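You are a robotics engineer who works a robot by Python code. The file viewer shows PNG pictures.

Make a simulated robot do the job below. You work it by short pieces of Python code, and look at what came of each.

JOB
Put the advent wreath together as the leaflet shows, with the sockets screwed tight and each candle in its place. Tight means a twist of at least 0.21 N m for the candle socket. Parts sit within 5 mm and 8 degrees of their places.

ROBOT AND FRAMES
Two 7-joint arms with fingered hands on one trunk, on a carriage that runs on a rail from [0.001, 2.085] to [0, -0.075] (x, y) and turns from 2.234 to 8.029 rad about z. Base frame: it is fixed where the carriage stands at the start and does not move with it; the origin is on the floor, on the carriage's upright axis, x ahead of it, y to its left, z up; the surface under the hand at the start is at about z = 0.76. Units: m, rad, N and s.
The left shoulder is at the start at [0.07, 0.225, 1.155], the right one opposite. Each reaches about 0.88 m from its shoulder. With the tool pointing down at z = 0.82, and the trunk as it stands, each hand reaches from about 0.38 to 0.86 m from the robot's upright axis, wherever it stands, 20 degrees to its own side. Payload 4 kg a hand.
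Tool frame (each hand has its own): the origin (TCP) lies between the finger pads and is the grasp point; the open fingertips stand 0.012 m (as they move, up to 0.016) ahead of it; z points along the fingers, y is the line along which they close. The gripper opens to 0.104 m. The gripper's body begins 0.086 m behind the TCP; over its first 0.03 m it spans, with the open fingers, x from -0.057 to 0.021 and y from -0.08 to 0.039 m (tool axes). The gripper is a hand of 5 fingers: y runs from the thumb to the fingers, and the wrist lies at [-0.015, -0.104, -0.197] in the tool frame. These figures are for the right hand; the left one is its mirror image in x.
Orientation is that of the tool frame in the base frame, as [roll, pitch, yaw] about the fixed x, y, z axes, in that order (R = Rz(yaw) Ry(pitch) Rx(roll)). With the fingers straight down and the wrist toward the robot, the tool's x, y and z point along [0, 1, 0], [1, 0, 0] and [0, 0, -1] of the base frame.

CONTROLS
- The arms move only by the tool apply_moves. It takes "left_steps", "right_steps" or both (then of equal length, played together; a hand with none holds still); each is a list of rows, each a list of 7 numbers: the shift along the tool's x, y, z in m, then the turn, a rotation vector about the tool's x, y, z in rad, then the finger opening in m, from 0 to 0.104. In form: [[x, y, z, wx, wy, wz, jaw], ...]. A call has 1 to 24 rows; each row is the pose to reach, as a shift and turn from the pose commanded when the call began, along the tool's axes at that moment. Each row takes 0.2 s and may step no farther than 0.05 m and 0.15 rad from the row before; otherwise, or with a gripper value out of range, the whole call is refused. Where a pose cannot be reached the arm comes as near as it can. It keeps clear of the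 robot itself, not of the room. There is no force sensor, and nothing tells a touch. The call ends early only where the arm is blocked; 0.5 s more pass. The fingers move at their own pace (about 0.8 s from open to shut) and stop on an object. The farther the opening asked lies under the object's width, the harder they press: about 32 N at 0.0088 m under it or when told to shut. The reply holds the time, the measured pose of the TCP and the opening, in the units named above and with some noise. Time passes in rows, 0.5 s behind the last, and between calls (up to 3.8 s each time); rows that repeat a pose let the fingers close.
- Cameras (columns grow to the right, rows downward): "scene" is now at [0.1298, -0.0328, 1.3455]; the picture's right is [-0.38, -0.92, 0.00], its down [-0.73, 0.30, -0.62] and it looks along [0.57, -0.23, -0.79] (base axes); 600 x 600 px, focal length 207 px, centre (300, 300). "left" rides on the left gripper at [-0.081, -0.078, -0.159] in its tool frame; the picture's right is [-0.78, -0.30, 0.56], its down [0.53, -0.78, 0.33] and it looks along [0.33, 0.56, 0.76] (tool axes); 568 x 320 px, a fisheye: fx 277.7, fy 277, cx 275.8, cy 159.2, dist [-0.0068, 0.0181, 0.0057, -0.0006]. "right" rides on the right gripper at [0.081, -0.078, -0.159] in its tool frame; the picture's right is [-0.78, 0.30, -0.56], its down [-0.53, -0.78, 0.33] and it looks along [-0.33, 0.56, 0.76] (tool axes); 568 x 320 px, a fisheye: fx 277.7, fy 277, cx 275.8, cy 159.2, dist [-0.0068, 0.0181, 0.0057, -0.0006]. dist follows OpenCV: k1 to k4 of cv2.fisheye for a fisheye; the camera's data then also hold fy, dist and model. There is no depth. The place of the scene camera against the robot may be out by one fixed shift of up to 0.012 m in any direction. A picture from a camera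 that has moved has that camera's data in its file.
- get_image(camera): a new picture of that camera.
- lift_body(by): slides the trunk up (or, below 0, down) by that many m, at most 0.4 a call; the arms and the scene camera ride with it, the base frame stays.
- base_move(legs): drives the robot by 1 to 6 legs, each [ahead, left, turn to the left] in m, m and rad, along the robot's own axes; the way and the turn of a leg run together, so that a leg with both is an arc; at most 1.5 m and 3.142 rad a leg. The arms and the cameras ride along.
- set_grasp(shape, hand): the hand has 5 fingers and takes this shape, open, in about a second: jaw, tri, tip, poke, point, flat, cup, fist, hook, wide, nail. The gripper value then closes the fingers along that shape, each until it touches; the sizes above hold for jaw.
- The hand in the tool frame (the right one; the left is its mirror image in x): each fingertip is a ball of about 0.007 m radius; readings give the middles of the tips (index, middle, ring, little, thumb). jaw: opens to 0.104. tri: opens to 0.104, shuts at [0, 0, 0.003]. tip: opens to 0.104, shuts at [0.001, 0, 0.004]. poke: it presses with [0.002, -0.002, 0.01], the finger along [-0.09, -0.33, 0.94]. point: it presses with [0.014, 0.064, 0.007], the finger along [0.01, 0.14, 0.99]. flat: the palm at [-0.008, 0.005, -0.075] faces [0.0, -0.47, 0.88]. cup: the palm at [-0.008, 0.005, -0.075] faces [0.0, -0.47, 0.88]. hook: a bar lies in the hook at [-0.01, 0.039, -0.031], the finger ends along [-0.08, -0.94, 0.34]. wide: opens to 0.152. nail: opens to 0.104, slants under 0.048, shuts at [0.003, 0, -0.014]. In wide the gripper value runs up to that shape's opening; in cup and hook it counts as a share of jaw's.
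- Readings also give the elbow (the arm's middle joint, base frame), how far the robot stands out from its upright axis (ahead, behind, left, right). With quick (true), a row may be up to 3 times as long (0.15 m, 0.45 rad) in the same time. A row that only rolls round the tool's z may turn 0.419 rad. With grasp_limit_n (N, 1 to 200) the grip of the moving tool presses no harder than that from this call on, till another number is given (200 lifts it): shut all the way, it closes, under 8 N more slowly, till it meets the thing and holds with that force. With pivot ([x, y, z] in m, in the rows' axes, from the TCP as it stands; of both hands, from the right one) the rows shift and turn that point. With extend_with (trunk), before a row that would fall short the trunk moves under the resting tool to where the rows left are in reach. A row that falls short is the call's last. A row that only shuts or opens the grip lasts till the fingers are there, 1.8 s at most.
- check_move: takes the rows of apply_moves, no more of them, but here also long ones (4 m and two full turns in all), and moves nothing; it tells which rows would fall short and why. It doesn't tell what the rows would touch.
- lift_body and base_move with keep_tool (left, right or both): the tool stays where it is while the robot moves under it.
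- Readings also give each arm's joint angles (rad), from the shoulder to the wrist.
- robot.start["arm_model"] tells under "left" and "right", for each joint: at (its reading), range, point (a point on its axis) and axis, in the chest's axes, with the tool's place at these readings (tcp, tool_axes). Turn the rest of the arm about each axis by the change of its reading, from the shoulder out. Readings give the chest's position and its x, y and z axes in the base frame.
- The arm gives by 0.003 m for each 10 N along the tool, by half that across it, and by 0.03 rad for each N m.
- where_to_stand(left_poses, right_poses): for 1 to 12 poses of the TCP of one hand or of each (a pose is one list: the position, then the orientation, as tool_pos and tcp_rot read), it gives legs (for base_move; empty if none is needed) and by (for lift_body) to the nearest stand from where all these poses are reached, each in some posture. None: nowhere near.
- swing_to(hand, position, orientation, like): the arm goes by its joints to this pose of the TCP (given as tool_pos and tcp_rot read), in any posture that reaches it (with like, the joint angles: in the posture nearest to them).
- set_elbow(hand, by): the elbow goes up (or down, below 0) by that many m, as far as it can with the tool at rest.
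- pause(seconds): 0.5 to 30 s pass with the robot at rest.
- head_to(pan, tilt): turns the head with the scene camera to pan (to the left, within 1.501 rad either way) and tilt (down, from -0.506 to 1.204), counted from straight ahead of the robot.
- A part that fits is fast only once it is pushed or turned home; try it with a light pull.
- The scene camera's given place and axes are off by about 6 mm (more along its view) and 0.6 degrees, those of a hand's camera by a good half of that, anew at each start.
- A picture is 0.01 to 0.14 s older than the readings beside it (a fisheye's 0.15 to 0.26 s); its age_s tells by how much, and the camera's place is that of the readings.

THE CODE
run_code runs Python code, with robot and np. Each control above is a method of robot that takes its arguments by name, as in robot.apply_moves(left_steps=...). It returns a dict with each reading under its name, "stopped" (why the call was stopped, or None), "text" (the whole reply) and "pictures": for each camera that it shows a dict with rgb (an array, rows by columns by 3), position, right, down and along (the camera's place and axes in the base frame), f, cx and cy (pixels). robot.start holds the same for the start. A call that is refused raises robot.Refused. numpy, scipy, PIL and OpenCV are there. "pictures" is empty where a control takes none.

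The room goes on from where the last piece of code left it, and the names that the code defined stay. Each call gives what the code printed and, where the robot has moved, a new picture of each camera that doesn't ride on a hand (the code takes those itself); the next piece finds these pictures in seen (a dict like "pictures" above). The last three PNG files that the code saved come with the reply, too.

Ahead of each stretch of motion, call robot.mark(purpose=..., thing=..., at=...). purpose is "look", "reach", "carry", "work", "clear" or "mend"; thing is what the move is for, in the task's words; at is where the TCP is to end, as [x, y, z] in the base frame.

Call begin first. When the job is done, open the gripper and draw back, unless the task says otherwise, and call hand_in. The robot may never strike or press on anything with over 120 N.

Request:
begin()

```text
The code runs in /workdir/runs/start0.
time_s: 0.0
left_tool_pos: [0.621, 0.0734, 1.0547]
left_tcp_rot: [3.141, 0.0, 1.57]
left_finger_gap: 0.1036
left_shape: jaw
left_fingertips: [[-0.0064, 0.0579, 0.0035], [0.0106, 0.0592, 0.0044], [0.0279, 0.0601, 0.0001], [0.0436, 0.0569, -0.0189], [-0.0002, -0.0596, 0.002]]
left_joint angles: [1.094, 0.126, -0.553, 1.656, 0.358, -1.967, 0.611]
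left_elbow: [0.3797, 0.2572, 1.0144]
right_tool_pos: [0.4923, -0.3846, 1.1156]
right_tcp_rot: [-3.141, 0.0, 1.573]
right_finger_gap: 0.1036
right_shape: jaw
right_fingertips: [[0.0059, 0.0575, 0.0028], [-0.0098, 0.0592, 0.0043], [-0.0286, 0.059, 0.0001], [-0.0426, 0.057, -0.0194], [0.0002, -0.0586, 0.0019]]
right_joint angles: [-0.058, 1.986, 0.284, 1.981, 1.703, -1.031, 0.578]
right_elbow: [0.0977, -0.5357, 1.2973]
trunk travel left (down, up): [-0.65, 0.29]
robot x, y, heading: [-0.004, -0.0031, -0.006]
stands out: [0.697, 0.228, 2.305, 0.612]
chest position: [0.0001, 0.0001, 1.1551]
chest axes: [[1.0, 0.0, 0.0], [0.0, 1.0, 0.0], [0.0, 0.0, 1.0]]
head pan, tilt: [-0.391, 0.906]
at 0 s; pictures: scene
```

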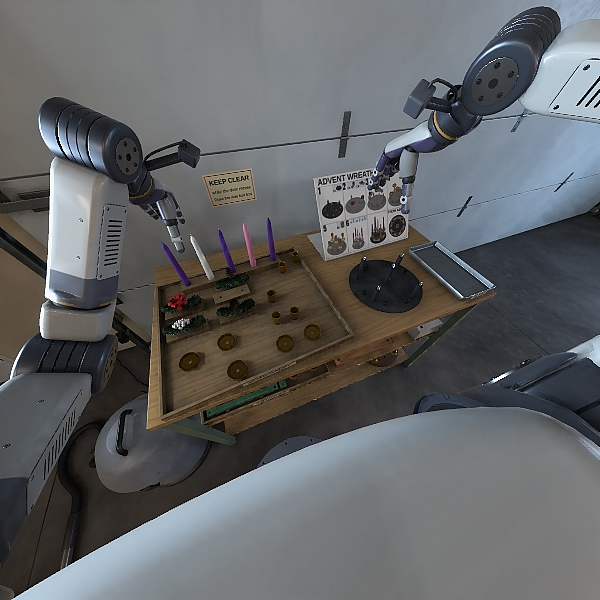

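```python
from PIL import Image
import cv2, os
print(robot.start.keys())
print(robot.start['arm_model'])
P={}
for c in ['scene','left','right']:
    r=robot.get_image(camera=c)
    print(r.keys())
    p=r['pictures'][c]
    P[c]=p
    print({k:v for k,v in p.items() if k!='rgb'})
    im=Image.fromarray(p['rgb'])
    if c=='scene':
        im=im.crop((130,150,510,450)).resize((1520,1200),Image.LANCZOS)
    else:
        im=im.resize((1136,640),Image.LANCZOS)
    im.save(f'{c}0.png')
```

```text
dict_keys(['stopped', 'text', 'time_s', 'left_tool_pos', 'left_tcp_rot', 'left_finger_gap', 'left_shape', 'left_fingertips', 'left_joint angles', 'left_elbow', 'right_tool_pos', 'right_tcp_rot', 'right_finger_gap', 'right_shape', 'right_fingertips', 'right_joint angles', 'right_elbow', 'trunk travel left (down, up)', 'robot x, y, heading', 'stands out', 'chest position', 'chest axes', 'head pan, tilt', 'pictures', 'arm_model'])
{'left': {'at': [1.09467, 0.12479, -0.5524, 1.65562, 0.35797, -1.96681, 0.61121], 'range': [[-1.15192, 2.96706], [-0.40143, 2.56563], [-2.56563, 2.56563], [0.03491, 2.51327], [-2.86234, 2.86234], [-2.00713, 2.00713], [-3.00197, 3.00197]], 'point': [[0.07, 0.155, 0.0], [0.07, 0.225, 0.0], [0.1599, 0.2377, -0.0464], [0.3788, 0.2569, -0.1401], [0.4352, 0.2043, -0.0698], [0.5161, 0.0891, 0.0961], [0.5492, 0.0891, 0.0522]], 'axis': [[0.0, -1.0, 0.0], [0.4583, 0.0, 0.8888], [-0.8819, -0.1245, 0.4547], [-0.1463, -0.8446, -0.515], [-0.3719, 0.5293, -0.7626], [-0.4581, -0.8191, -0.3452], [-0.6014, -0.0003, 0.7989]], 'slides': [False, False, False, False, False, False, False], 'tcp': [0.6205, 0.0742, -0.1012], 'tool_axes': [[-0.0005, 1.0, 0.0], [1.0, 0.0005, -0.0005], [-0.0005, 0.0, -1.0]]}, 'right': {'at': [-0.05707, 1.98688, 0.28397, 1.98165, 1.70379, -1.03219, 0.57701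], 'range': [[-1.15192, 2.96706], [-0.40143, 2.56563], [-2.56563, 2.56563], [0.03491, 2.51327], [-2.86234, 2.86234], [-2.00713, 2.00713], [-3.00197, 3.00197]], 'point': [[0.07, -0.155, 0.0], [0.07, -0.225, 0.0], [0.0723, -0.3183, 0.0412], [0.0973, -0.5337, 0.1412], [0.1959, -0.5016, 0.1526], [0.388, -0.3995, 0.1576], [0.4211, -0.3995, 0.1137]], 'axis': [[0.0, -1.0, 0.0], [-0.9984, 0.0, 0.057], [0.023, -0.9147, 0.4034], [-0.2296, 0.3879, 0.8926], [0.8829, 0.4691, 0.0233], [0.4365, -0.8379, 0.3278], [0.6016, 0.0009, -0.7988]], 'slides': [False, False, False, False, False, False, False], 'tcp': [0.4923, -0.3843, -0.0396], 'tool_axes': [[-0.0009, 1.0, 0.0005], [1.0, 0.0009, -0.0003], [-0.0003, 0.0005, -1.0]]}}
dict_keys(['stopped', 'text', 'taken', 'pictures'])
{'position': array([ 0.1298, -0.0328,  1.3455]), 'right': array([-0.3808, -0.9247,  0.    ]), 'down': array([-0.7279,  0.2997, -0.6167]), 'along': array([ 0.5702, -0.2348, -0.7872]), 'f': 207.0, 'cx': 300.0, 'cy': 300.0, 'age_s': 0.035}
dict_keys(['stopped', 'text', 'taken', 'pictures'])
{'position': array([ 0.5428, -0.0078,  1.212 ]), 'right': array([-0.2958, -0.7754, -0.5578]), 'down': array([-0.777 ,  0.5351, -0.3316]), 'along': array([ 0.5557,  0.3353, -0.7608]), 'f': 277.7, 'cx': 275.8, 'cy': 159.2, 'fy': 277.0, 'dist': array([-0.0068,  0.0181,  0.0057, -0.0006]), 'model': 'fisheye', 'age_s': 0.202}
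dict_keys(['stopped', 'text', 'taken', 'pictures'])
{'position': array([ 0.4134, -0.3028,  1.2727]), 'right': array([ 0.2974, -0.7753,  0.5571]), 'down': array([-0.7761, -0.5363, -0.3319]), 'along': array([ 0.5561, -0.3337, -0.7613]), 'f': 277.7, 'cx': 275.8, 'cy': 159.2, 'fy': 277.0, 'dist': array([-0.0068,  0.0181,  0.0057, -0.0006]), 'model': 'fisheye', 'age_s': 0.212}
at 0 s; pictures: scene0.png, left0.png, right0.png
```

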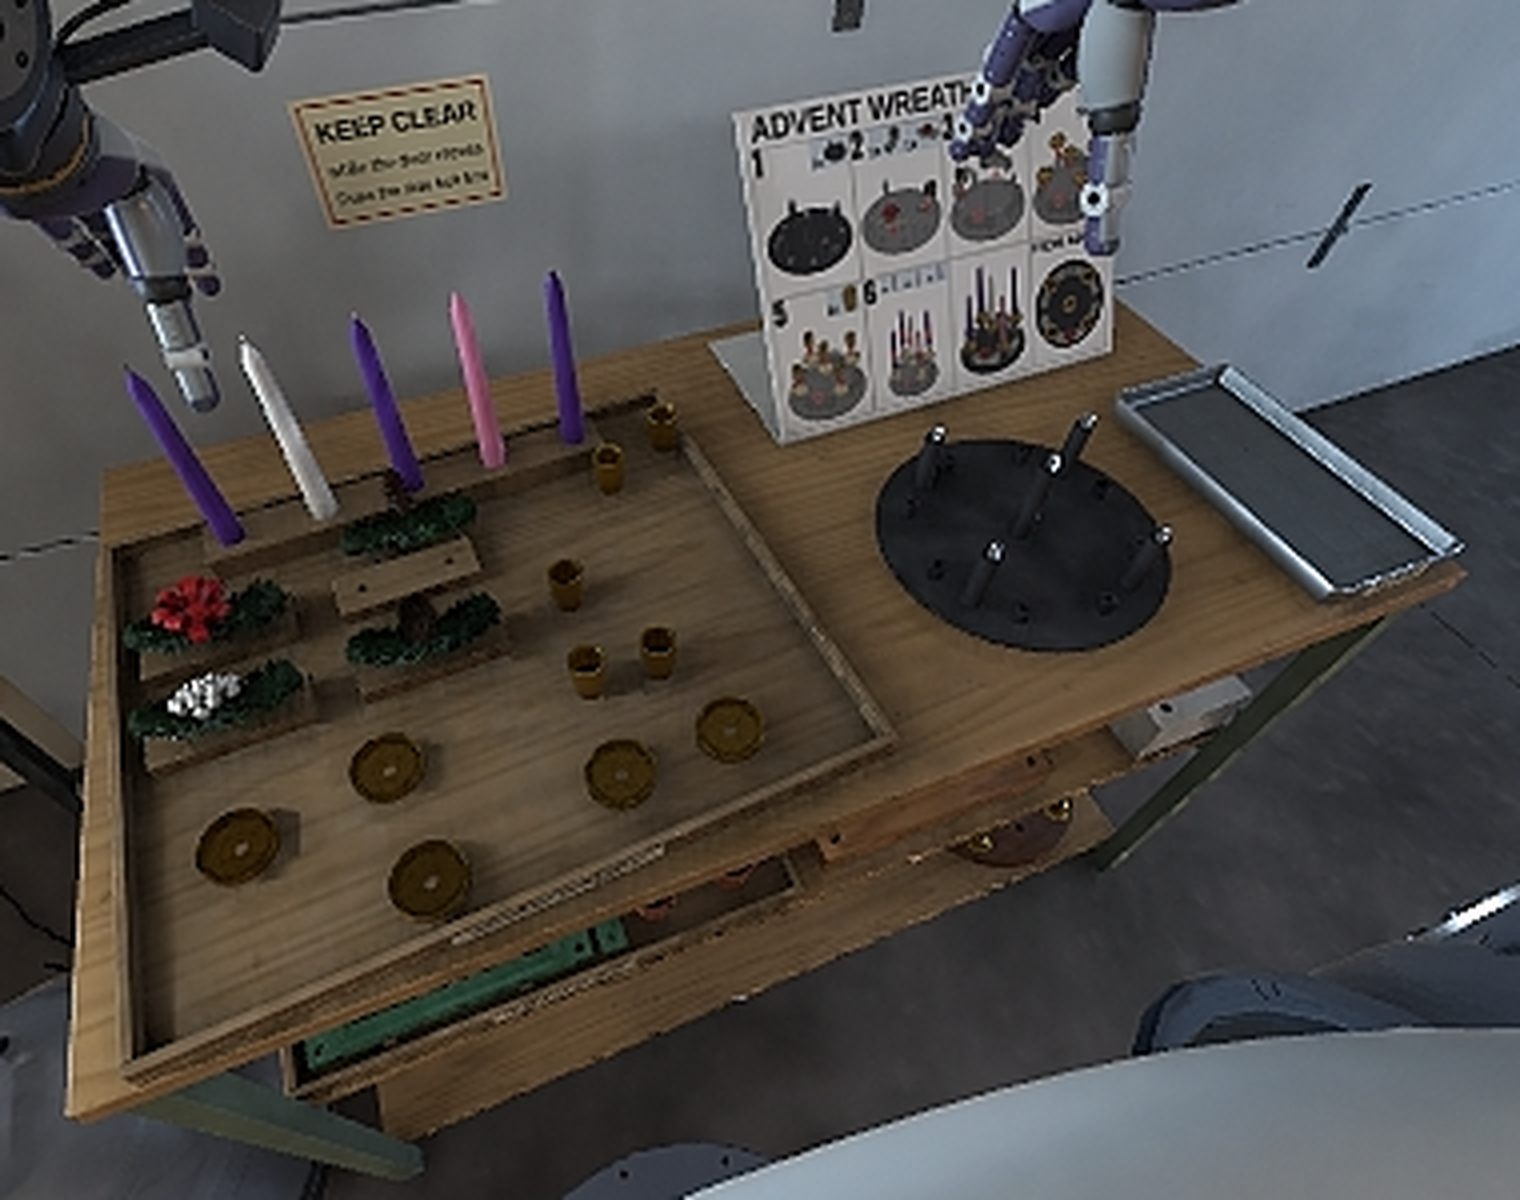

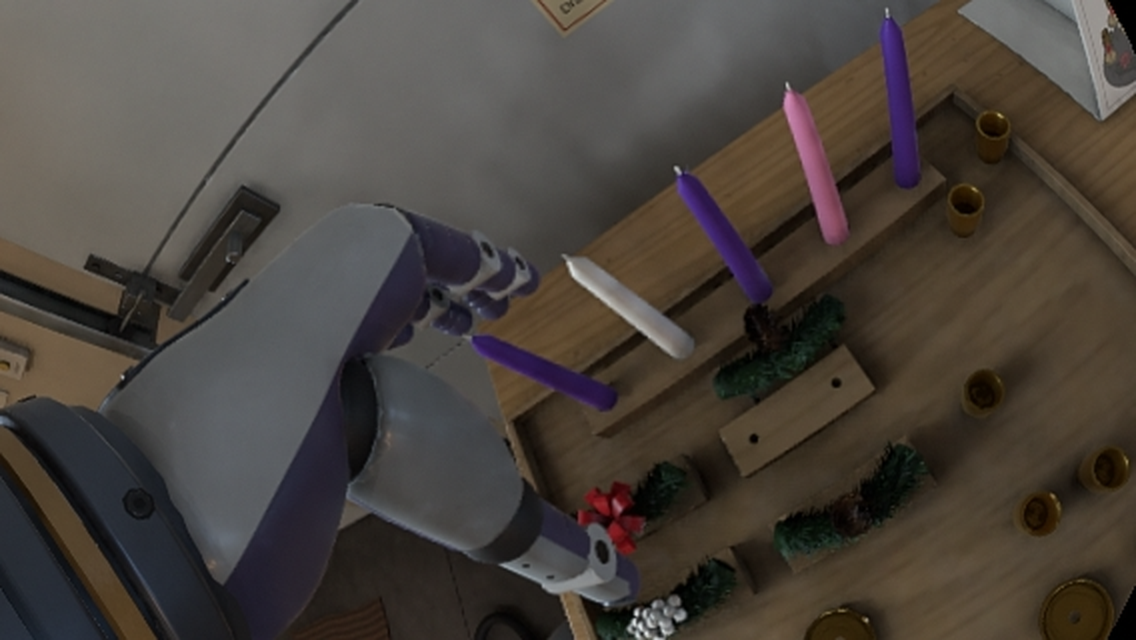

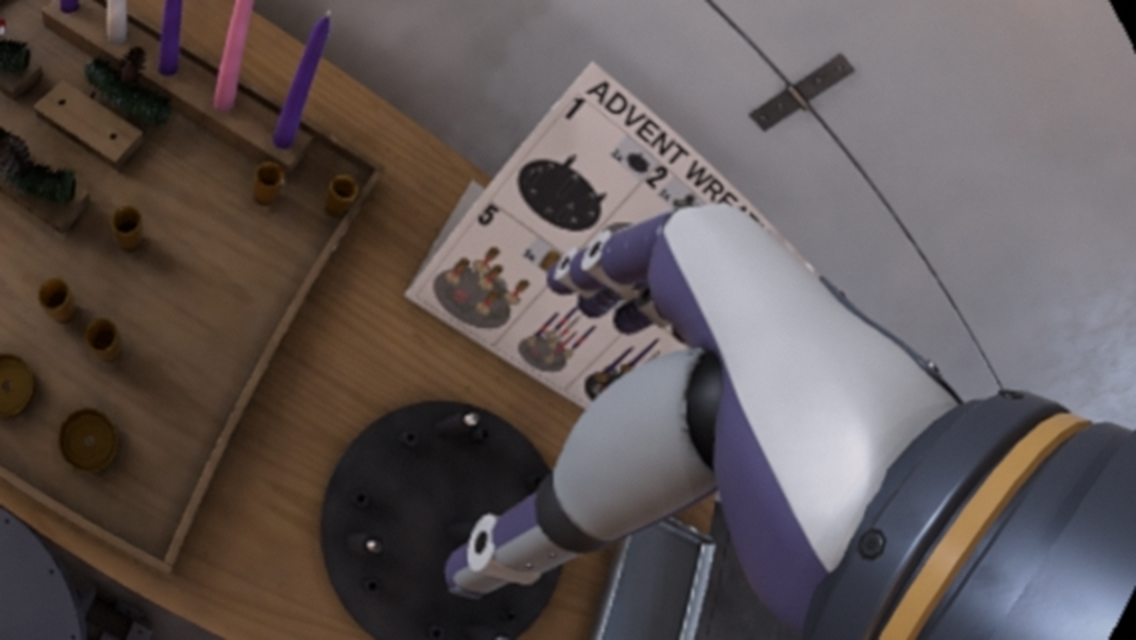

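```python
from scipy.spatial.transform import Rotation as Rot
from PIL import ImageDraw
np.set_printoptions(precision=4,suppress=True,linewidth=160)
def camR(p): return np.stack([p['right'],p['down'],p['along']],1)
def ray(p,u,v):
    if p.get('model')=='fisheye':
        x=(u-p['cx'])/p['f']; y=(v-p['cy'])/p['fy']
        td=np.hypot(x,y); th=td; k=p['dist']
        for _ in range(20):
            th=td/(1+k[0]*th**2+k[1]*th**4+k[2]*th**6+k[3]*th**8)
        s=np.sin(th)/max(td,1e-9)
        d=np.array([x*s,y*s,np.cos(th)])
    else:
        d=np.array([(u-p['cx'])/p['f'],(v-p['cy'])/p['f'],1.0])
    d=camR(p)@d
    return d/np.linalg.norm(d)
def proj(p,X):
    X=np.asarray(X,float); one=X.ndim==1
    c=(np.atleast_2d(X)-p['position'])@camR(p)
    if p.get('model')=='fisheye':
        r=np.hypot(c[:,0],c[:,1]); th=np.arctan2(r,c[:,2]); k=p['dist']
        td=th*(1+k[0]*th**2+k[1]*th**4+k[2]*th**6+k[3]*th**8)
        s=td/np.maximum(r,1e-12)
        o=np.stack([p['cx']+p['f']*c[:,0]*s,p['cy']+p['fy']*c[:,1]*s],1)
    else:
        o=np.stack([p['cx']+p['f']*c[:,0]/c[:,2],p['cy']+p['f']*c[:,1]/c[:,2]],1)
    return o[0] if one else o
def onz(p,u,v,z):
    d=ray(p,u,v); t=(z-p['position'][2])/d[2]; return p['position']+t*d
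def tri(obs):
    A=np.zeros((3,3));b=np.zeros(3)
    for p,u,v in obs:
        d=ray(p,u,v); M=np.eye(3)-np.outer(d,d); A+=M; b+=M@p['position']
    X=np.linalg.solve(A,b)
    return X,[np.round(proj(p,X)-[u,v],1) for p,u,v in obs]
def grab(c,n=1):
    ps=[robot.get_image(camera=c)['pictures'][c] for _ in range(n)]
    p=dict(ps[-1]); p['rgb']=np.mean([q['rgb'].astype(float) for q in ps],0)
    for k in ['position','right','down','along']: p[k]=np.mean([q[k] for q in ps],0)
    return p
def toim(a,gam=1.0):
    a=np.clip(np.asarray(a,float),0,255)
    return Image.fromarray((255*(a/255)**gam+0.5).astype(np.uint8))
def crop(p,box,s,name,gam=0.8,grid=0,pts=None):
    im=toim(p['rgb'],gam).crop(box); im=im.resize((im.width*s,im.height*s),Image.BICUBIC)
    d=ImageDraw.Draw(im)
    if grid:
        for x in range((box[0]//grid+1)*grid,box[2],grid):
            X=(x-box[0]+0.5)*s; d.line([X,0,X,8],fill=(255,255,0)); d.text((X+2,8),str(x),fill=(255,255,0))
        for y in range((box[1]//grid+1)*grid,box[3],grid):
            Y=(y-box[1]+0.5)*s; d.line([0,Y,8,Y],fill=(255,255,0)); d.text((10,Y-4),str(y),fill=(255,255,0))
    if pts is not None:
        for q in pts:
            X=(q[0]-box[0]+0.5)*s;Y=(q[1]-box[1]+0.5)*s
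            d.ellipse([X-1.5,Y-1.5,X+1.5,Y+1.5],fill=(0,255,0))
    if name: im.save(name)
    return im
def ortho(p,x0,x1,y0,y1,z,res,name,gam=0.8,grid=0.05,pts=None):
    # picture up = +x, left = +y
    xs=np.arange(x1,x0,-res); ys=np.arange(y1,y0,-res)
    X,Y=np.meshgrid(xs,ys,indexing='ij')
    uv=proj(p,np.stack([X.ravel(),Y.ravel(),np.full(X.size,z)],1)).astype(np.float32)
    a=cv2.remap(np.asarray(p['rgb'],np.float32),uv[:,0].reshape(X.shape),uv[:,1].reshape(X.shape),cv2.INTER_CUBIC)
    im=toim(a,gam); d=ImageDraw.Draw(im)
    if grid:
        for x in np.arange(np.ceil(x0/grid)*grid,x1,grid):
            r=(x1-x)/res; d.line([0,r,10,r],fill=(255,255,0)); d.text((12,r-4),f'{x:.3f}',fill=(255,255,0))
        for y in np.arange(np.ceil(y0/grid)*grid,y1,grid):
            c=(y1-y)/res; d.line([c,0,c,10],fill=(255,255,0)); d.text((c-12,12),f'{y:.3f}',fill=(255,255,0))
    if pts is not None:
        for q in pts:
            r=(x1-q[0])/res;c=(y1-q[1])/res; d.ellipse([c-2,r-2,c+2,r+2],fill=(0,255,0))
    if name: im.save(name)
    return im
S0=grab('scene',8); L0=grab('left',6); R0=grab('right',6)
ortho(S0,0.28,0.85,-0.65,0.25,0.76,0.0006,'a.png')
crop(S0,(305,160,420,270),10,'b.png',grid=10,gam=1)
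crop(L0,(270,0,568,320),4,'c.png',grid=20,gam=0.7)
```

```text
at 0 s; pictures: a.png, b.png, c.png
```

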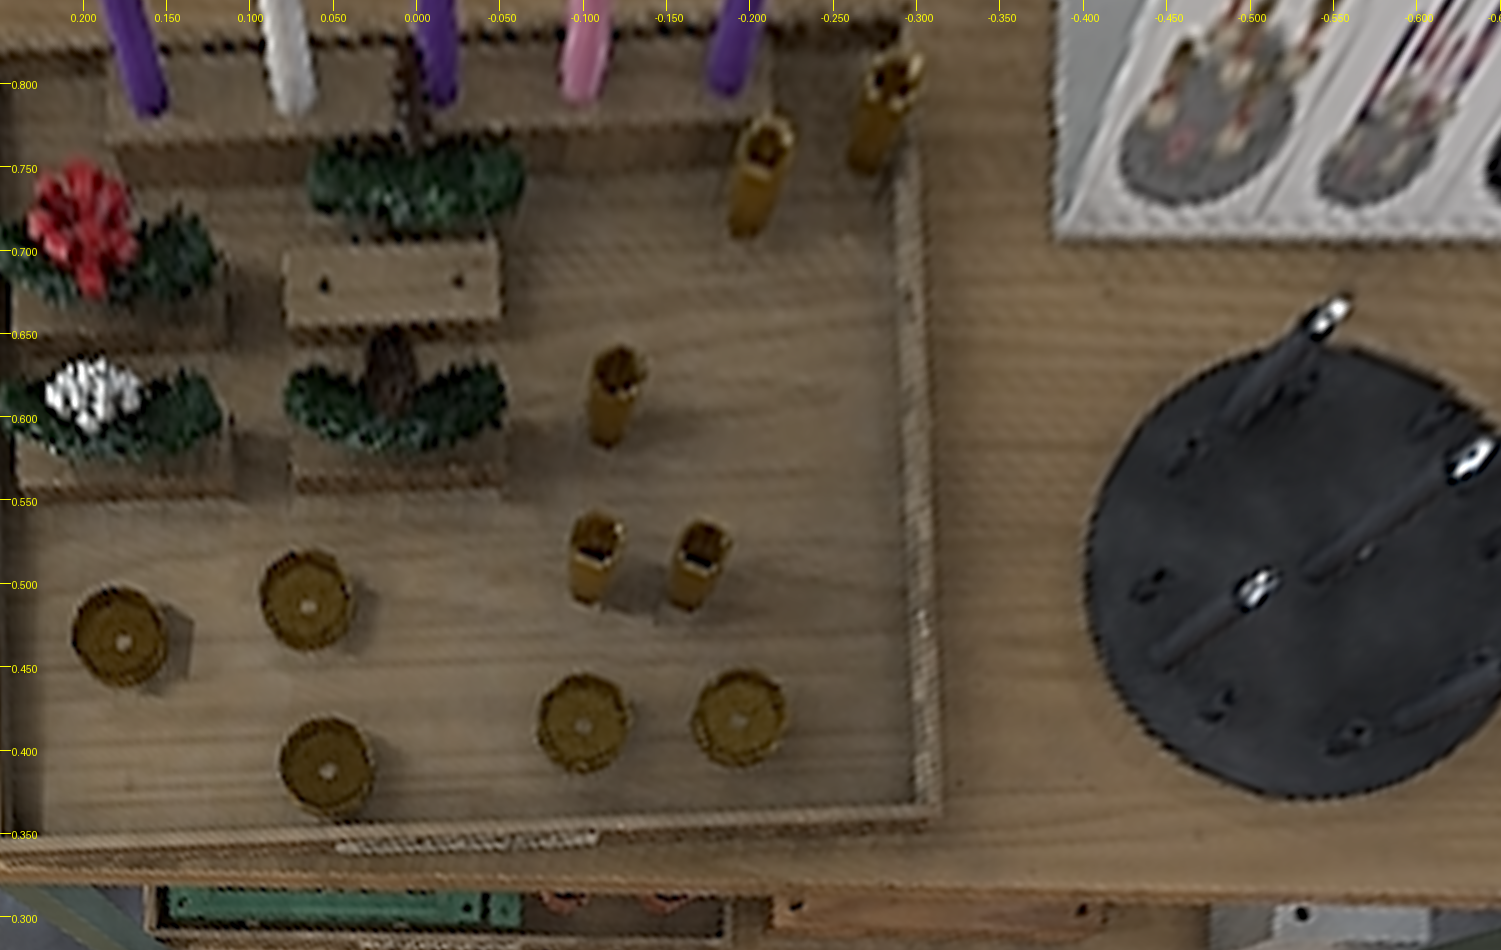

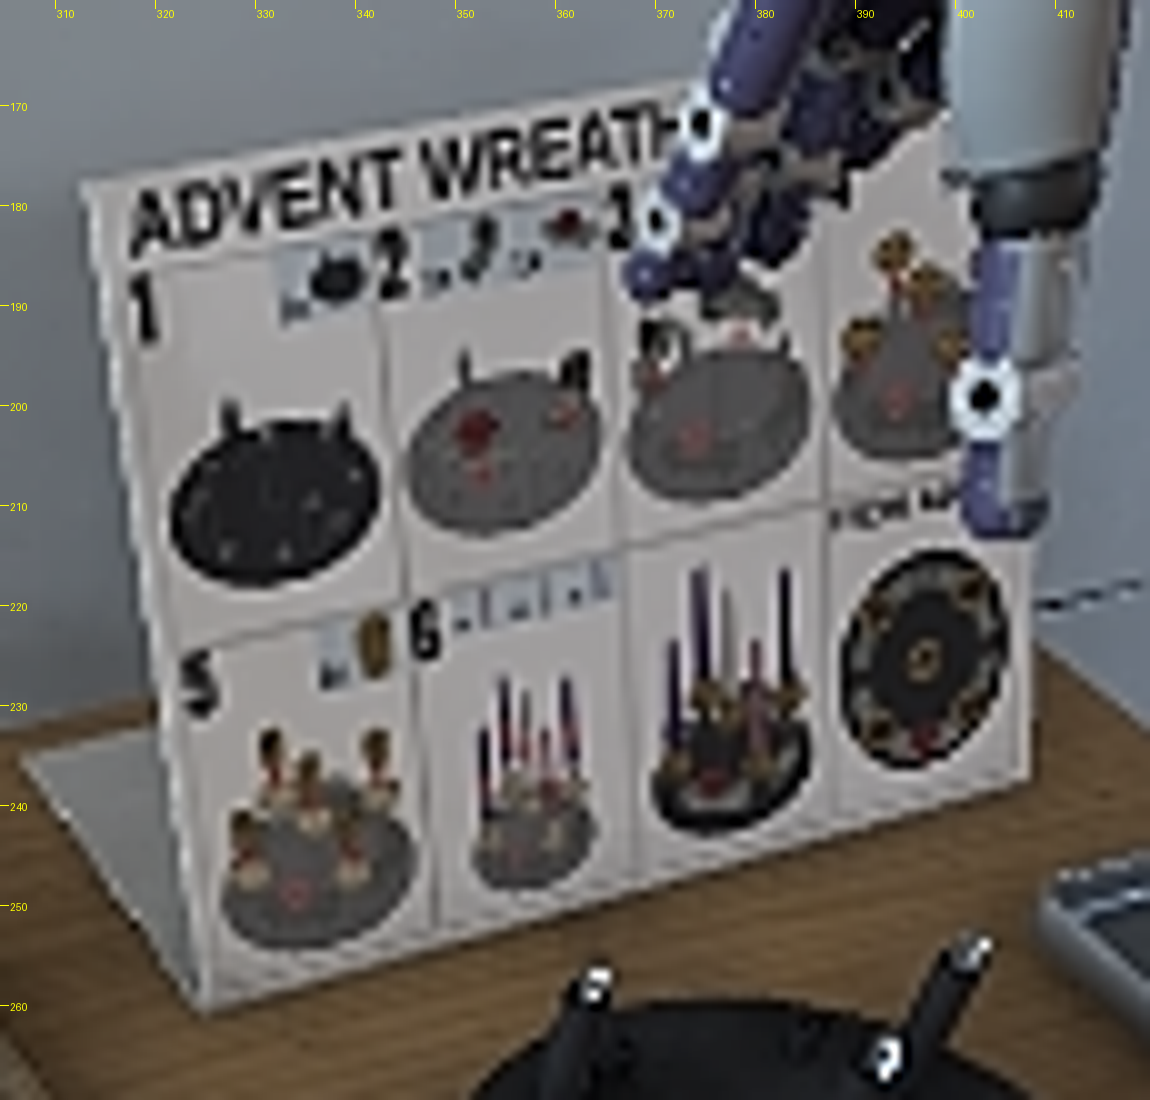

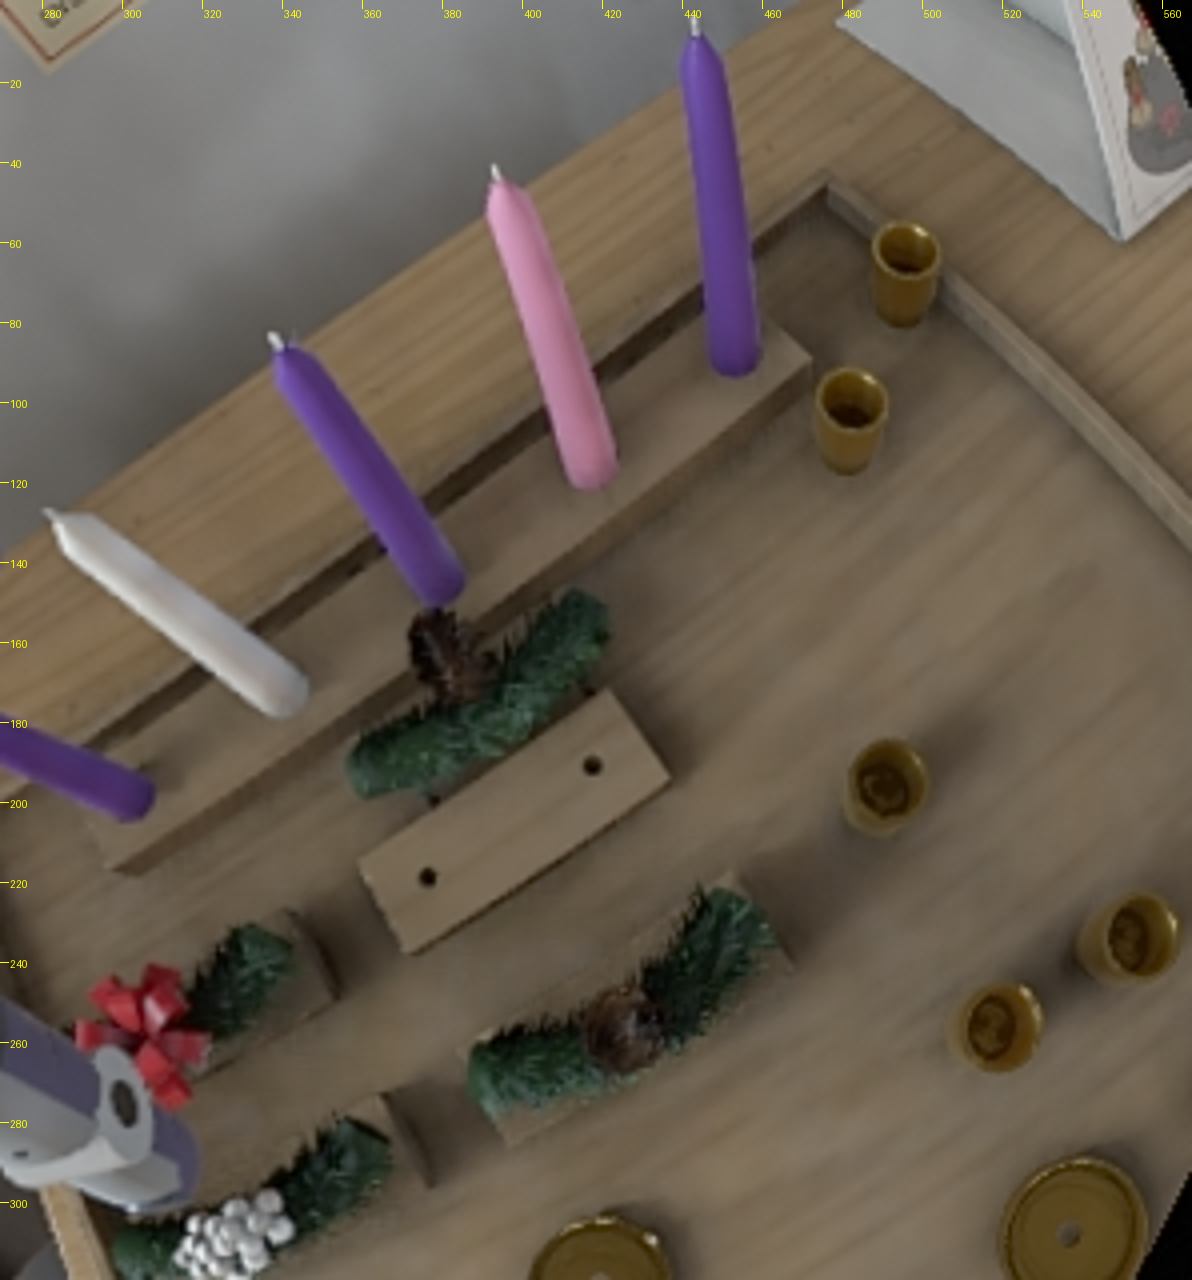

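```python
AM=robot.start['arm_model']
def fk(hand,q,full=False):
    m=AM[hand]; R=np.eye(3); t=np.zeros(3); pts=[];axs=[]
    for i in range(7):
        a=np.array(m['axis'][i]);a=a/np.linalg.norm(a); p=np.array(m['point'][i])
        pts.append(R@p+t); axs.append(R@a)
        Ri=Rot.from_rotvec(a*(q[i]-m['at'][i])).as_matrix()
        t=R@(p-Ri@p)+t; R=R@Ri
    pos=R@np.array(m['tcp'])+t; Rt=R@np.array(m['tool_axes']).T
    return (pos,Rt,np.array(pts),np.array(axs)) if full else (pos,Rt)
for h in ['left','right']:
    print(fk(h,robot.start[h+'_joint angles']))
    print(fk(h,np.zeros(7),True))
# leaflet corners
print(tri([(S0,324.5,260.5),(R0,203,147)]))
print(tri([(S0,313.5,177.5),(R0,296,31)]))
print(onz(S0,407.5,237.5,0.76))
# posts
print(tri([(S0,364,257.5),(R0,235.5,210)]))
print(tri([(S0,378.3,287.5),(R0,186.5,273)]))
crop(R0,(150,180,300,320),8,'a.png',grid=10,gam=0.6)
crop(S0,(340,245,430,320),14,'b.png',grid=10,gam=0.6)
crop(R0,(0,0,200,150),7,'c.png',grid=10,gam=0.6)
```

```text
(array([ 0.6205,  0.0747, -0.1017]), array([[-0.001 ,  1.    , -0.0011],
       [ 1.    ,  0.001 ,  0.0012],
       [ 0.0012, -0.0011, -1.    ]]))
(array([ 0.0348,  0.2101, -0.8804]), array([[ 0.0001,  0.7986, -0.6018],
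       [ 1.    , -0.    ,  0.0001],
       [ 0.    , -0.6018, -0.7986]]), array([[ 0.07  ,  0.155 ,  0.    ],
       [ 0.07  ,  0.225 ,  0.    ],
       [ 0.07  ,  0.225 , -0.102 ],
       [ 0.09  ,  0.225 , -0.34  ],
       [ 0.07  ,  0.225 , -0.4424],
       [ 0.07  ,  0.225 , -0.66  ],
       [ 0.0701,  0.225 , -0.715 ]]), array([[ 0.    , -1.    ,  0.    ],
       [ 1.    ,  0.    ,  0.    ],
       [-0.0001, -0.    ,  1.    ],
       [-0.0001, -1.    , -0.    ],
       [-0.    , -0.0001,  1.    ],
       [-0.0002, -1.    , -0.0001],
       [-0.    , -0.    ,  1.    ]]))
(array([ 0.4927, -0.3844, -0.0399]), array([[ 0.0001,  1.    ,  0.0004],
       [ 1.    , -0.0001,  0.0019],
       [ 0.0019,  0.0004, -1.    ]]))
(array([ 0.0345, -0.2099, -0.8802]), array([[-0.    ,  0.7986, -0.6019],
       [ 1.    ,  0.0001,  0.    ],
       [ 0.0001, -0.6019, -0.7986]]), array([[ 0.07  , -0.155 ,  0.    ],
       [ 0.07  , -0.225 ,  0.    ],
       [ 0.07  , -0.225 , -0.102 ],
       [ 0.09  , -0.225 , -0.34  ],
       [ 0.07  , -0.225 , -0.4423],
       [ 0.0699, -0.2249, -0.6599],
       [ 0.0699, -0.2249, -0.7149]]), array([[ 0.    , -1.    ,  0.    ],
       [-1.    ,  0.    , -0.    ],
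       [ 0.    ,  0.0001, -1.    ],
       [ 0.0001, -1.    , -0.0001],
       [-0.    ,  0.0001, -1.    ],
       [ 0.    , -1.    , -0.    ],
       [-0.    ,  0.    , -1.    ]]))
(array([ 0.6803, -0.3598,  0.7963]), [array([-1.2, -0.7]), array([0.3, 2.8])])
(array([ 0.7872, -0.3513,  1.0605]), [array([0.1, 0.2]), array([ 0.1, -0.4])])
[ 0.7067 -0.8175  0.76  ]
(array([ 0.5731, -0.4514,  0.8651]), [array([-2. , -0.6]), array([1.3, 4.2])])
(array([ 0.4454, -0.424 ,  0.8503]), [array([-2.7, -0.5]), array([2.2, 5. ])])
at 0 s; pictures: a.png, b.png, c.png
```

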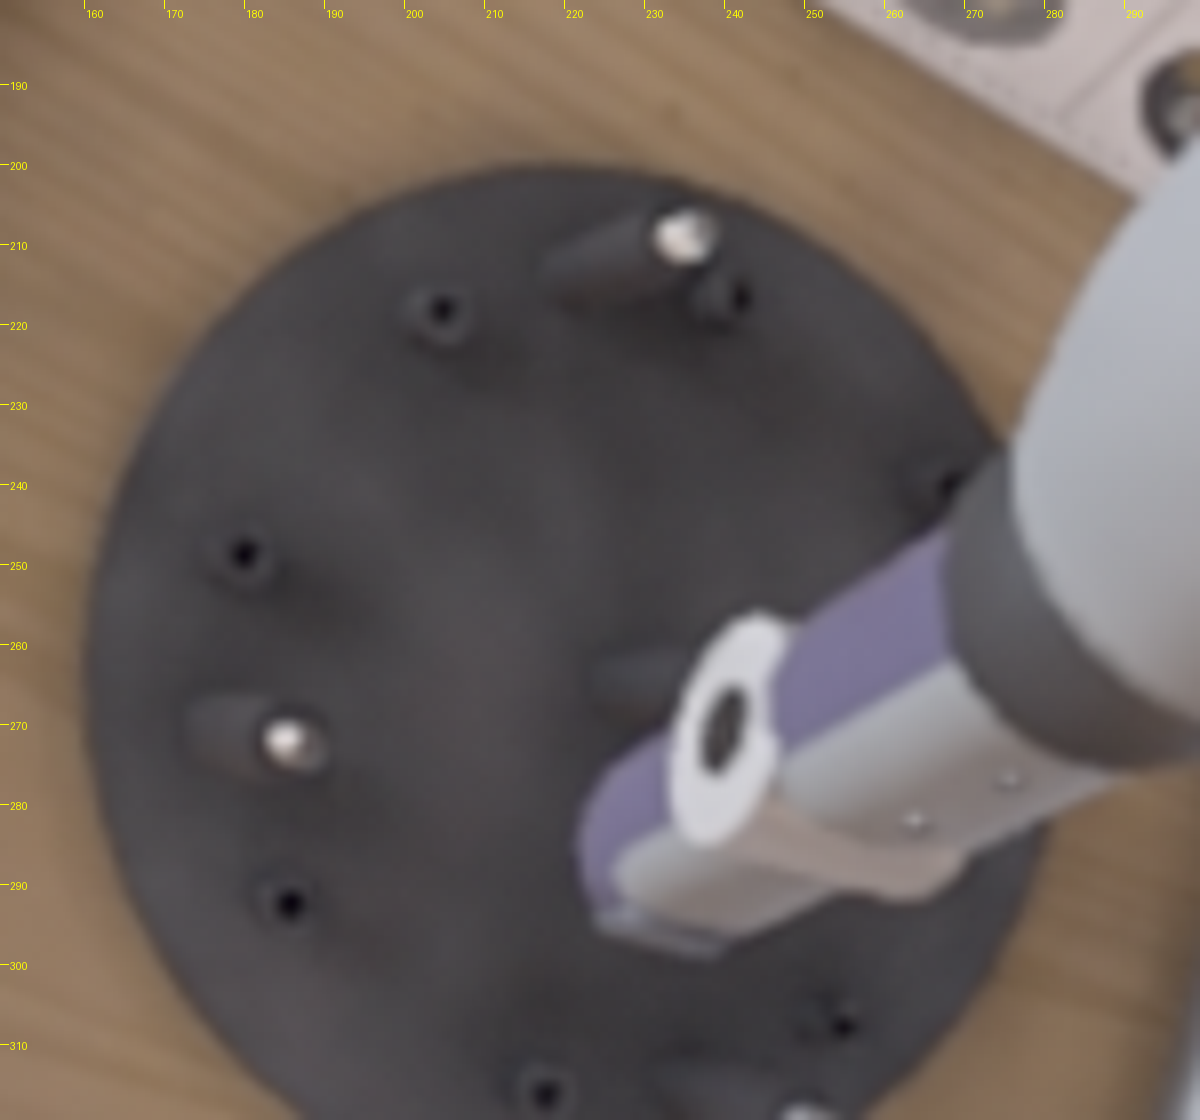

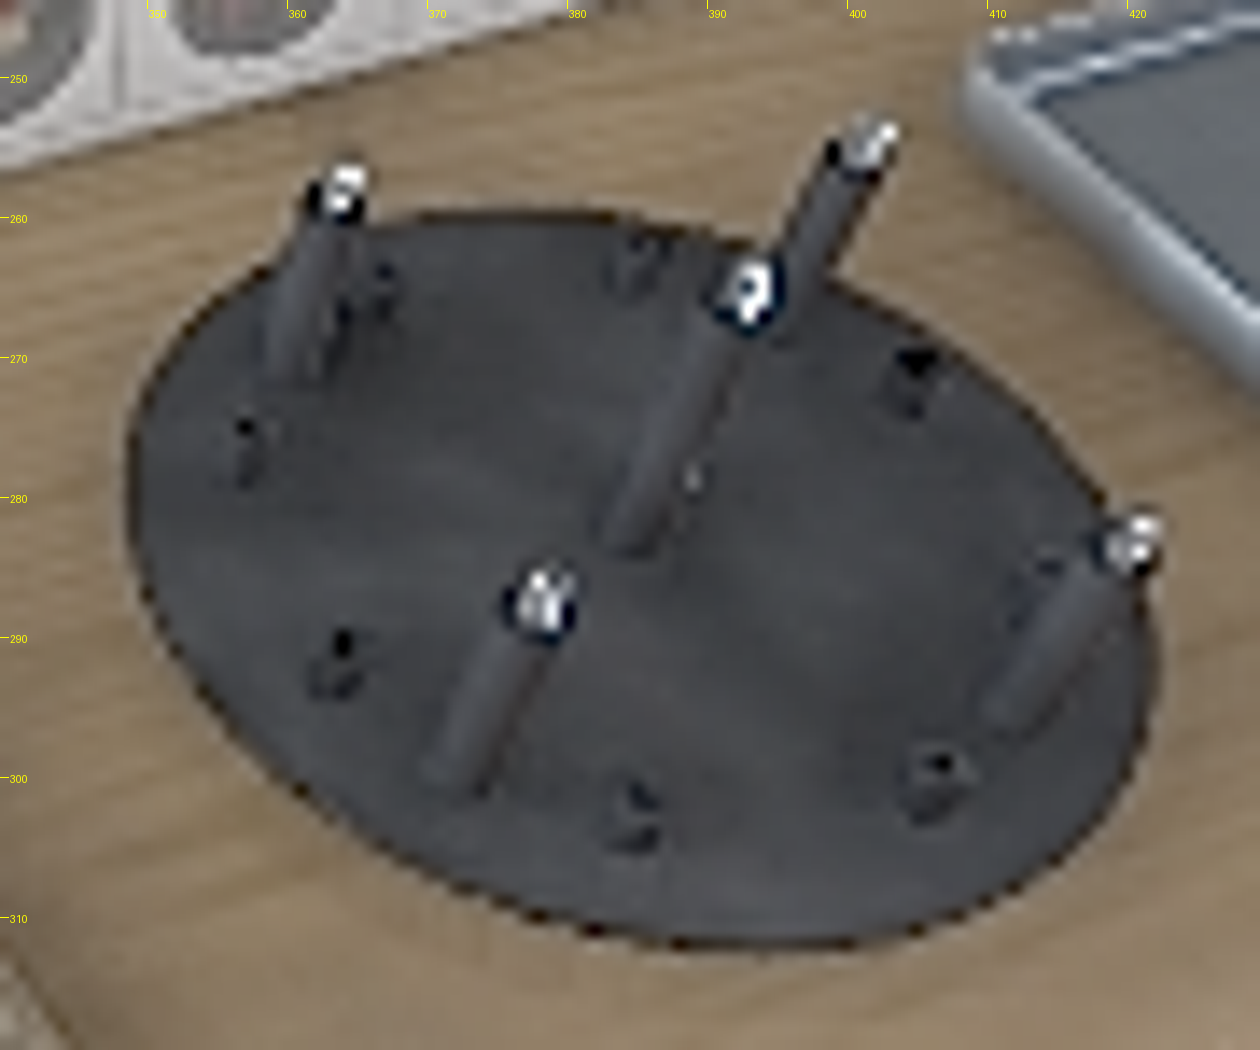

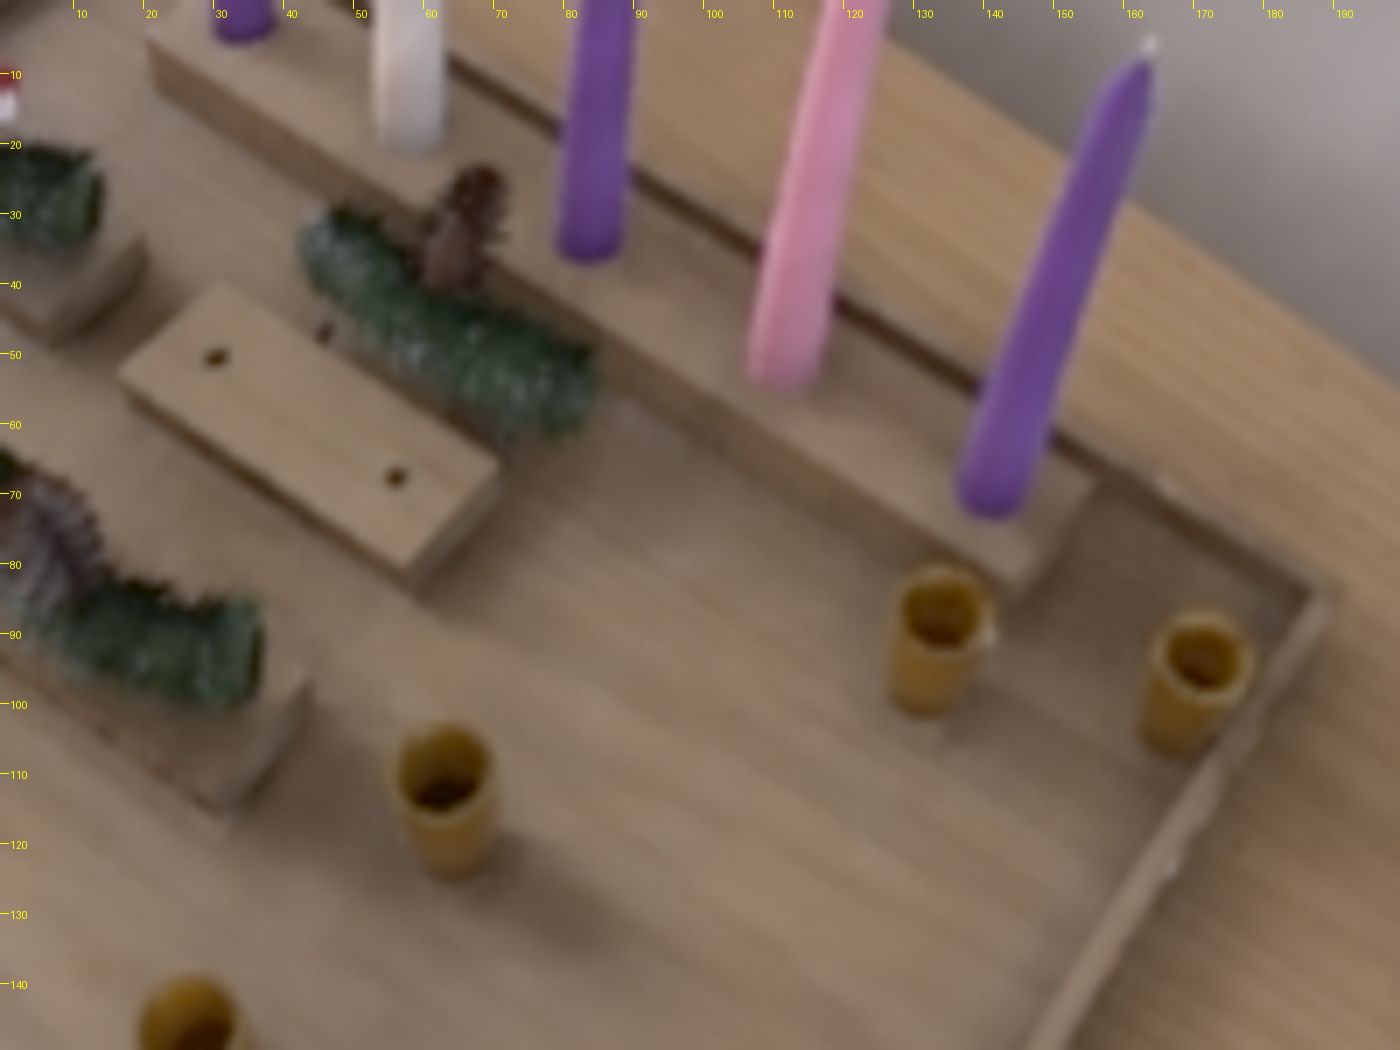

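```python
from scipy.optimize import least_squares, minimize
def rpy2R(r): return Rot.from_euler('xyz',r).as_matrix()
def R2rpy(R): return Rot.from_matrix(R).as_euler('xyz')
def Rz(a): return Rot.from_rotvec([0,0,a]).as_matrix()
def Rax(v): return Rot.from_rotvec(v).as_matrix()
RD=np.array([[0,1,0],[1,0,0],[0,0,-1.]])  # fingers down, wrist toward robot
def orth(M):
    U,_,V=np.linalg.svd(M); return U@V
CAM={'right':(np.array([0.081,-0.078,-0.159]),None),'left':(np.array([-0.081,-0.078,-0.159]),None)}
for h,p in (('right',R0),('left',L0)):
    Rt=rpy2R(robot.start[h+'_tcp_rot']); t=np.array(robot.start[h+'_tool_pos'])
    print(h,Rt.T@(p['position']-t)); print(Rt.T@camR(p))
    CAM[h]=(CAM[h][0],orth(RD.T@camR(p)))
def camat(h,pos,R):
    p={k:R0[k] for k in ['f','fy','cx','cy','dist','model']}
    Rc=R@CAM[h][1]; p.update(position=pos+R@CAM[h][0],right=Rc[:,0],down=Rc[:,1],along=Rc[:,2]); return p
def ik(hand,pos,R,q0,chest=(np.array([0,0,1.155]),np.eye(3)),margin=0.05,w=0.01):
    cp,cR=chest; pl=cR.T@(np.asarray(pos)-cp); Rl=cR.T@R
    lo,hi=np.array(AM[hand]['range']).T; lo=lo+margin; hi=hi-margin
    q0=np.clip(q0,lo+1e-4,hi-1e-4)
    def f(q):
        p,Rt=fk(hand,q)
        return np.r_[(p-pl)*10,Rot.from_matrix(Rt@Rl.T).as_rotvec()*2,w*(q-q0)]
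    s=least_squares(f,q0,bounds=(lo,hi))
    r=f(s.x); return s.x,np.linalg.norm(r[:3])/10,np.linalg.norm(r[3:6])/2
# hand mask (right cam)
mask=np.zeros((320,568),np.uint8)
cv2.fillPoly(mask,[np.array([[220,295],[225,270],[270,235],[295,195],[330,170],[290,160],[270,135],[300,115],[345,100],[380,105],[480,195],[568,205],[568,320],[400,320],[355,255],[290,280],[240,302]])],1)
dist=cv2.distanceTransform(1-mask,cv2.DIST_L2,5)
LF=np.array([[0.70,-0.38,0.76],[0.70,-0.81,0.76],[0.795,-0.81,1.05],[0.795,-0.38,1.05]])
g=np.array([LF[0]+a*(LF[1]-LF[0])+b*(LF[3]-LF[0]) for a in np.linspace(0,1,6) for b in np.linspace(0,1,5)])
p0=np.array(robot.start['right_tool_pos']); q0=np.array(robot.start['right_joint angles'])
best=[]
rng=np.random.default_rng(0)
for i in range(40000):
    pos=np.array([rng.uniform(0.42,0.62),rng.uniform(-0.8,-0.45),rng.uniform(0.93,1.12)])
    rv=rng.uniform(-1,1,3)*[0.8,1.0,0.8]; R=Rax(rv)@RD
    c=camat('right',pos,R); uv=proj(c,g)
    if (uv[:,0]<5).any() or (uv[:,0]>540).any() or (uv[:,1]<2).any() or (uv[:,1]>318).any(): continue
    if dist[uv[:,1].astype(int),uv[:,0].astype(int)].min()<2: continue
    area=cv2.contourArea(proj(c,LF).astype(np.float32))
    best.append((area,pos,rv))
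best.sort(key=lambda b:-b[0])
for a,pos,rv in best[:15]:
    q,e1,e2=ik('right',pos,Rax(rv)@RD,q0)
    print(int(a),pos,rv,round(e1,4),round(e2,3),q.round(2),camat('right',pos,Rax(rv)@RD)['position'])
```

```text
right [ 0.082  -0.0788 -0.1571]
[[-0.776  -0.5346 -0.3349]
 [ 0.2954 -0.7771  0.5558]
 [-0.5573  0.3324  0.761 ]]
left [-0.0813 -0.078  -0.1573]
[[-0.7756  0.5345  0.3357]
 [-0.2955 -0.7776  0.555 ]
 [ 0.5576  0.3311  0.7611]]
47015 [ 0.5037 -0.6982  0.9866] [ 0.2561 -0.6562 -0.353 ] 0.0 0.0 [-0.32  1.05  0.76  1.41  1.6  -0.65 -0.23] [ 0.3648 -0.6127  1.093 ]
46747 [ 0.5045 -0.5356  0.9524] [ 0.0539 -0.9758 -0.7426] 0.0 0.0 [-0.07  0.2   0.6   2.12 -0.03 -0.63  0.6 ] [ 0.4006 -0.384   1.0167]
46685 [ 0.5087 -0.5808  1.0142] [ 0.0369 -0.7786 -0.6099] 0.0 0.0 [-0.25  0.81  0.63  2.06  0.33 -0.85  0.82] [ 0.4003 -0.4427  1.0985]
44767 [ 0.5212 -0.5396  1.0179] [-0.1087 -0.743  -0.5748] 0.0 0.0 [ 0.25  1.84 -0.65  2.15 -0.07 -0.98  2.11] [ 0.4214 -0.3896  1.0919]
44174 [ 0.5076 -0.6019  1.0318] [ 0.1923 -0.6262 -0.6518] 0.0 0.0 [-0.31  1.01  0.73  1.95  0.67 -0.94  0.84] [ 0.4051 -0.4863  1.1503]
42758 [ 0.4757 -0.7284  0.9323] [ 0.5202 -0.6341 -0.3843] 0.0 0.0 [-0.15  0.99  0.74  1.09  1.88 -0.88 -0.5 ] [ 0.3299 -0.6789  1.0515]
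42619 [ 0.498  -0.598   1.0501] [ 0.0091 -0.7225 -0.5216] 0.0 0.0 [-0.31  0.94  0.77  2.03  0.58 -0.88  0.65] [ 0.385  -0.4647  1.1362]
42619 [ 0.5106 -0.6485  1.0929] [-0.7981 -0.7979  0.6029] 0.0 0.0 [ 0.31  2.06 -0.89  1.61  1.07  0.62 -0.1 ] [ 0.3241 -0.5979  1.0681]
42590 [ 0.4689 -0.6041  0.9913] [ 0.2918 -0.6687 -0.6989] 0.0 0.0 [-0.4   0.8   0.83  2.    0.7  -0.86  0.77] [ 0.3606 -0.4965  1.1123]
42137 [ 0.4956 -0.6522  1.0663] [-0.6807 -0.8507  0.4645] 0.0 0.0 [ 0.32  2.04 -1.    1.63  1.26  0.71 -0.15] [ 0.3135 -0.5873  1.0432]
41893 [ 0.4719 -0.6058  0.9863] [ 0.25   -0.7236 -0.5495] 0.0 0.0 [-0.44  0.79  0.84  1.95  0.85 -0.69  0.53] [ 0.3463 -0.4999  1.0909]
41268 [ 0.4813 -0.7282  0.9984] [ 0.2337 -0.6566 -0.2328] 0.0 0.0 [-0.21  1.05  0.82  1.25  1.74 -0.86 -0.55] [ 0.3333 -0.6514  1.099 ]
41083 [ 0.4485 -0.66    0.9409] [ 0.6581 -0.5689 -0.6708] 0.0 0.0 [-0.53  0.88  0.9   1.6   1.51 -0.7   0.3 ] [ 0.3231 -0.6131  1.0823]
40898 [ 0.5369 -0.7765  1.0866] [-0.4923 -0.9515  0.6518] 0.0027 0.015 [ 1.43  1.23 -1.24  0.13 -0.25  1.44  0.85] [ 0.344  -0.7576  1.0682]
40770 [ 0.4702 -0.5558  1.013 ] [ 0.0934 -0.7887 -0.7722] 0.0 0.0 [-0.3   0.72  0.66  2.24  0.19 -1.03  1.  ] [ 0.3764 -0.414   1.108 ]
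at 0 s; pictures: none, as the robot has not moved
```

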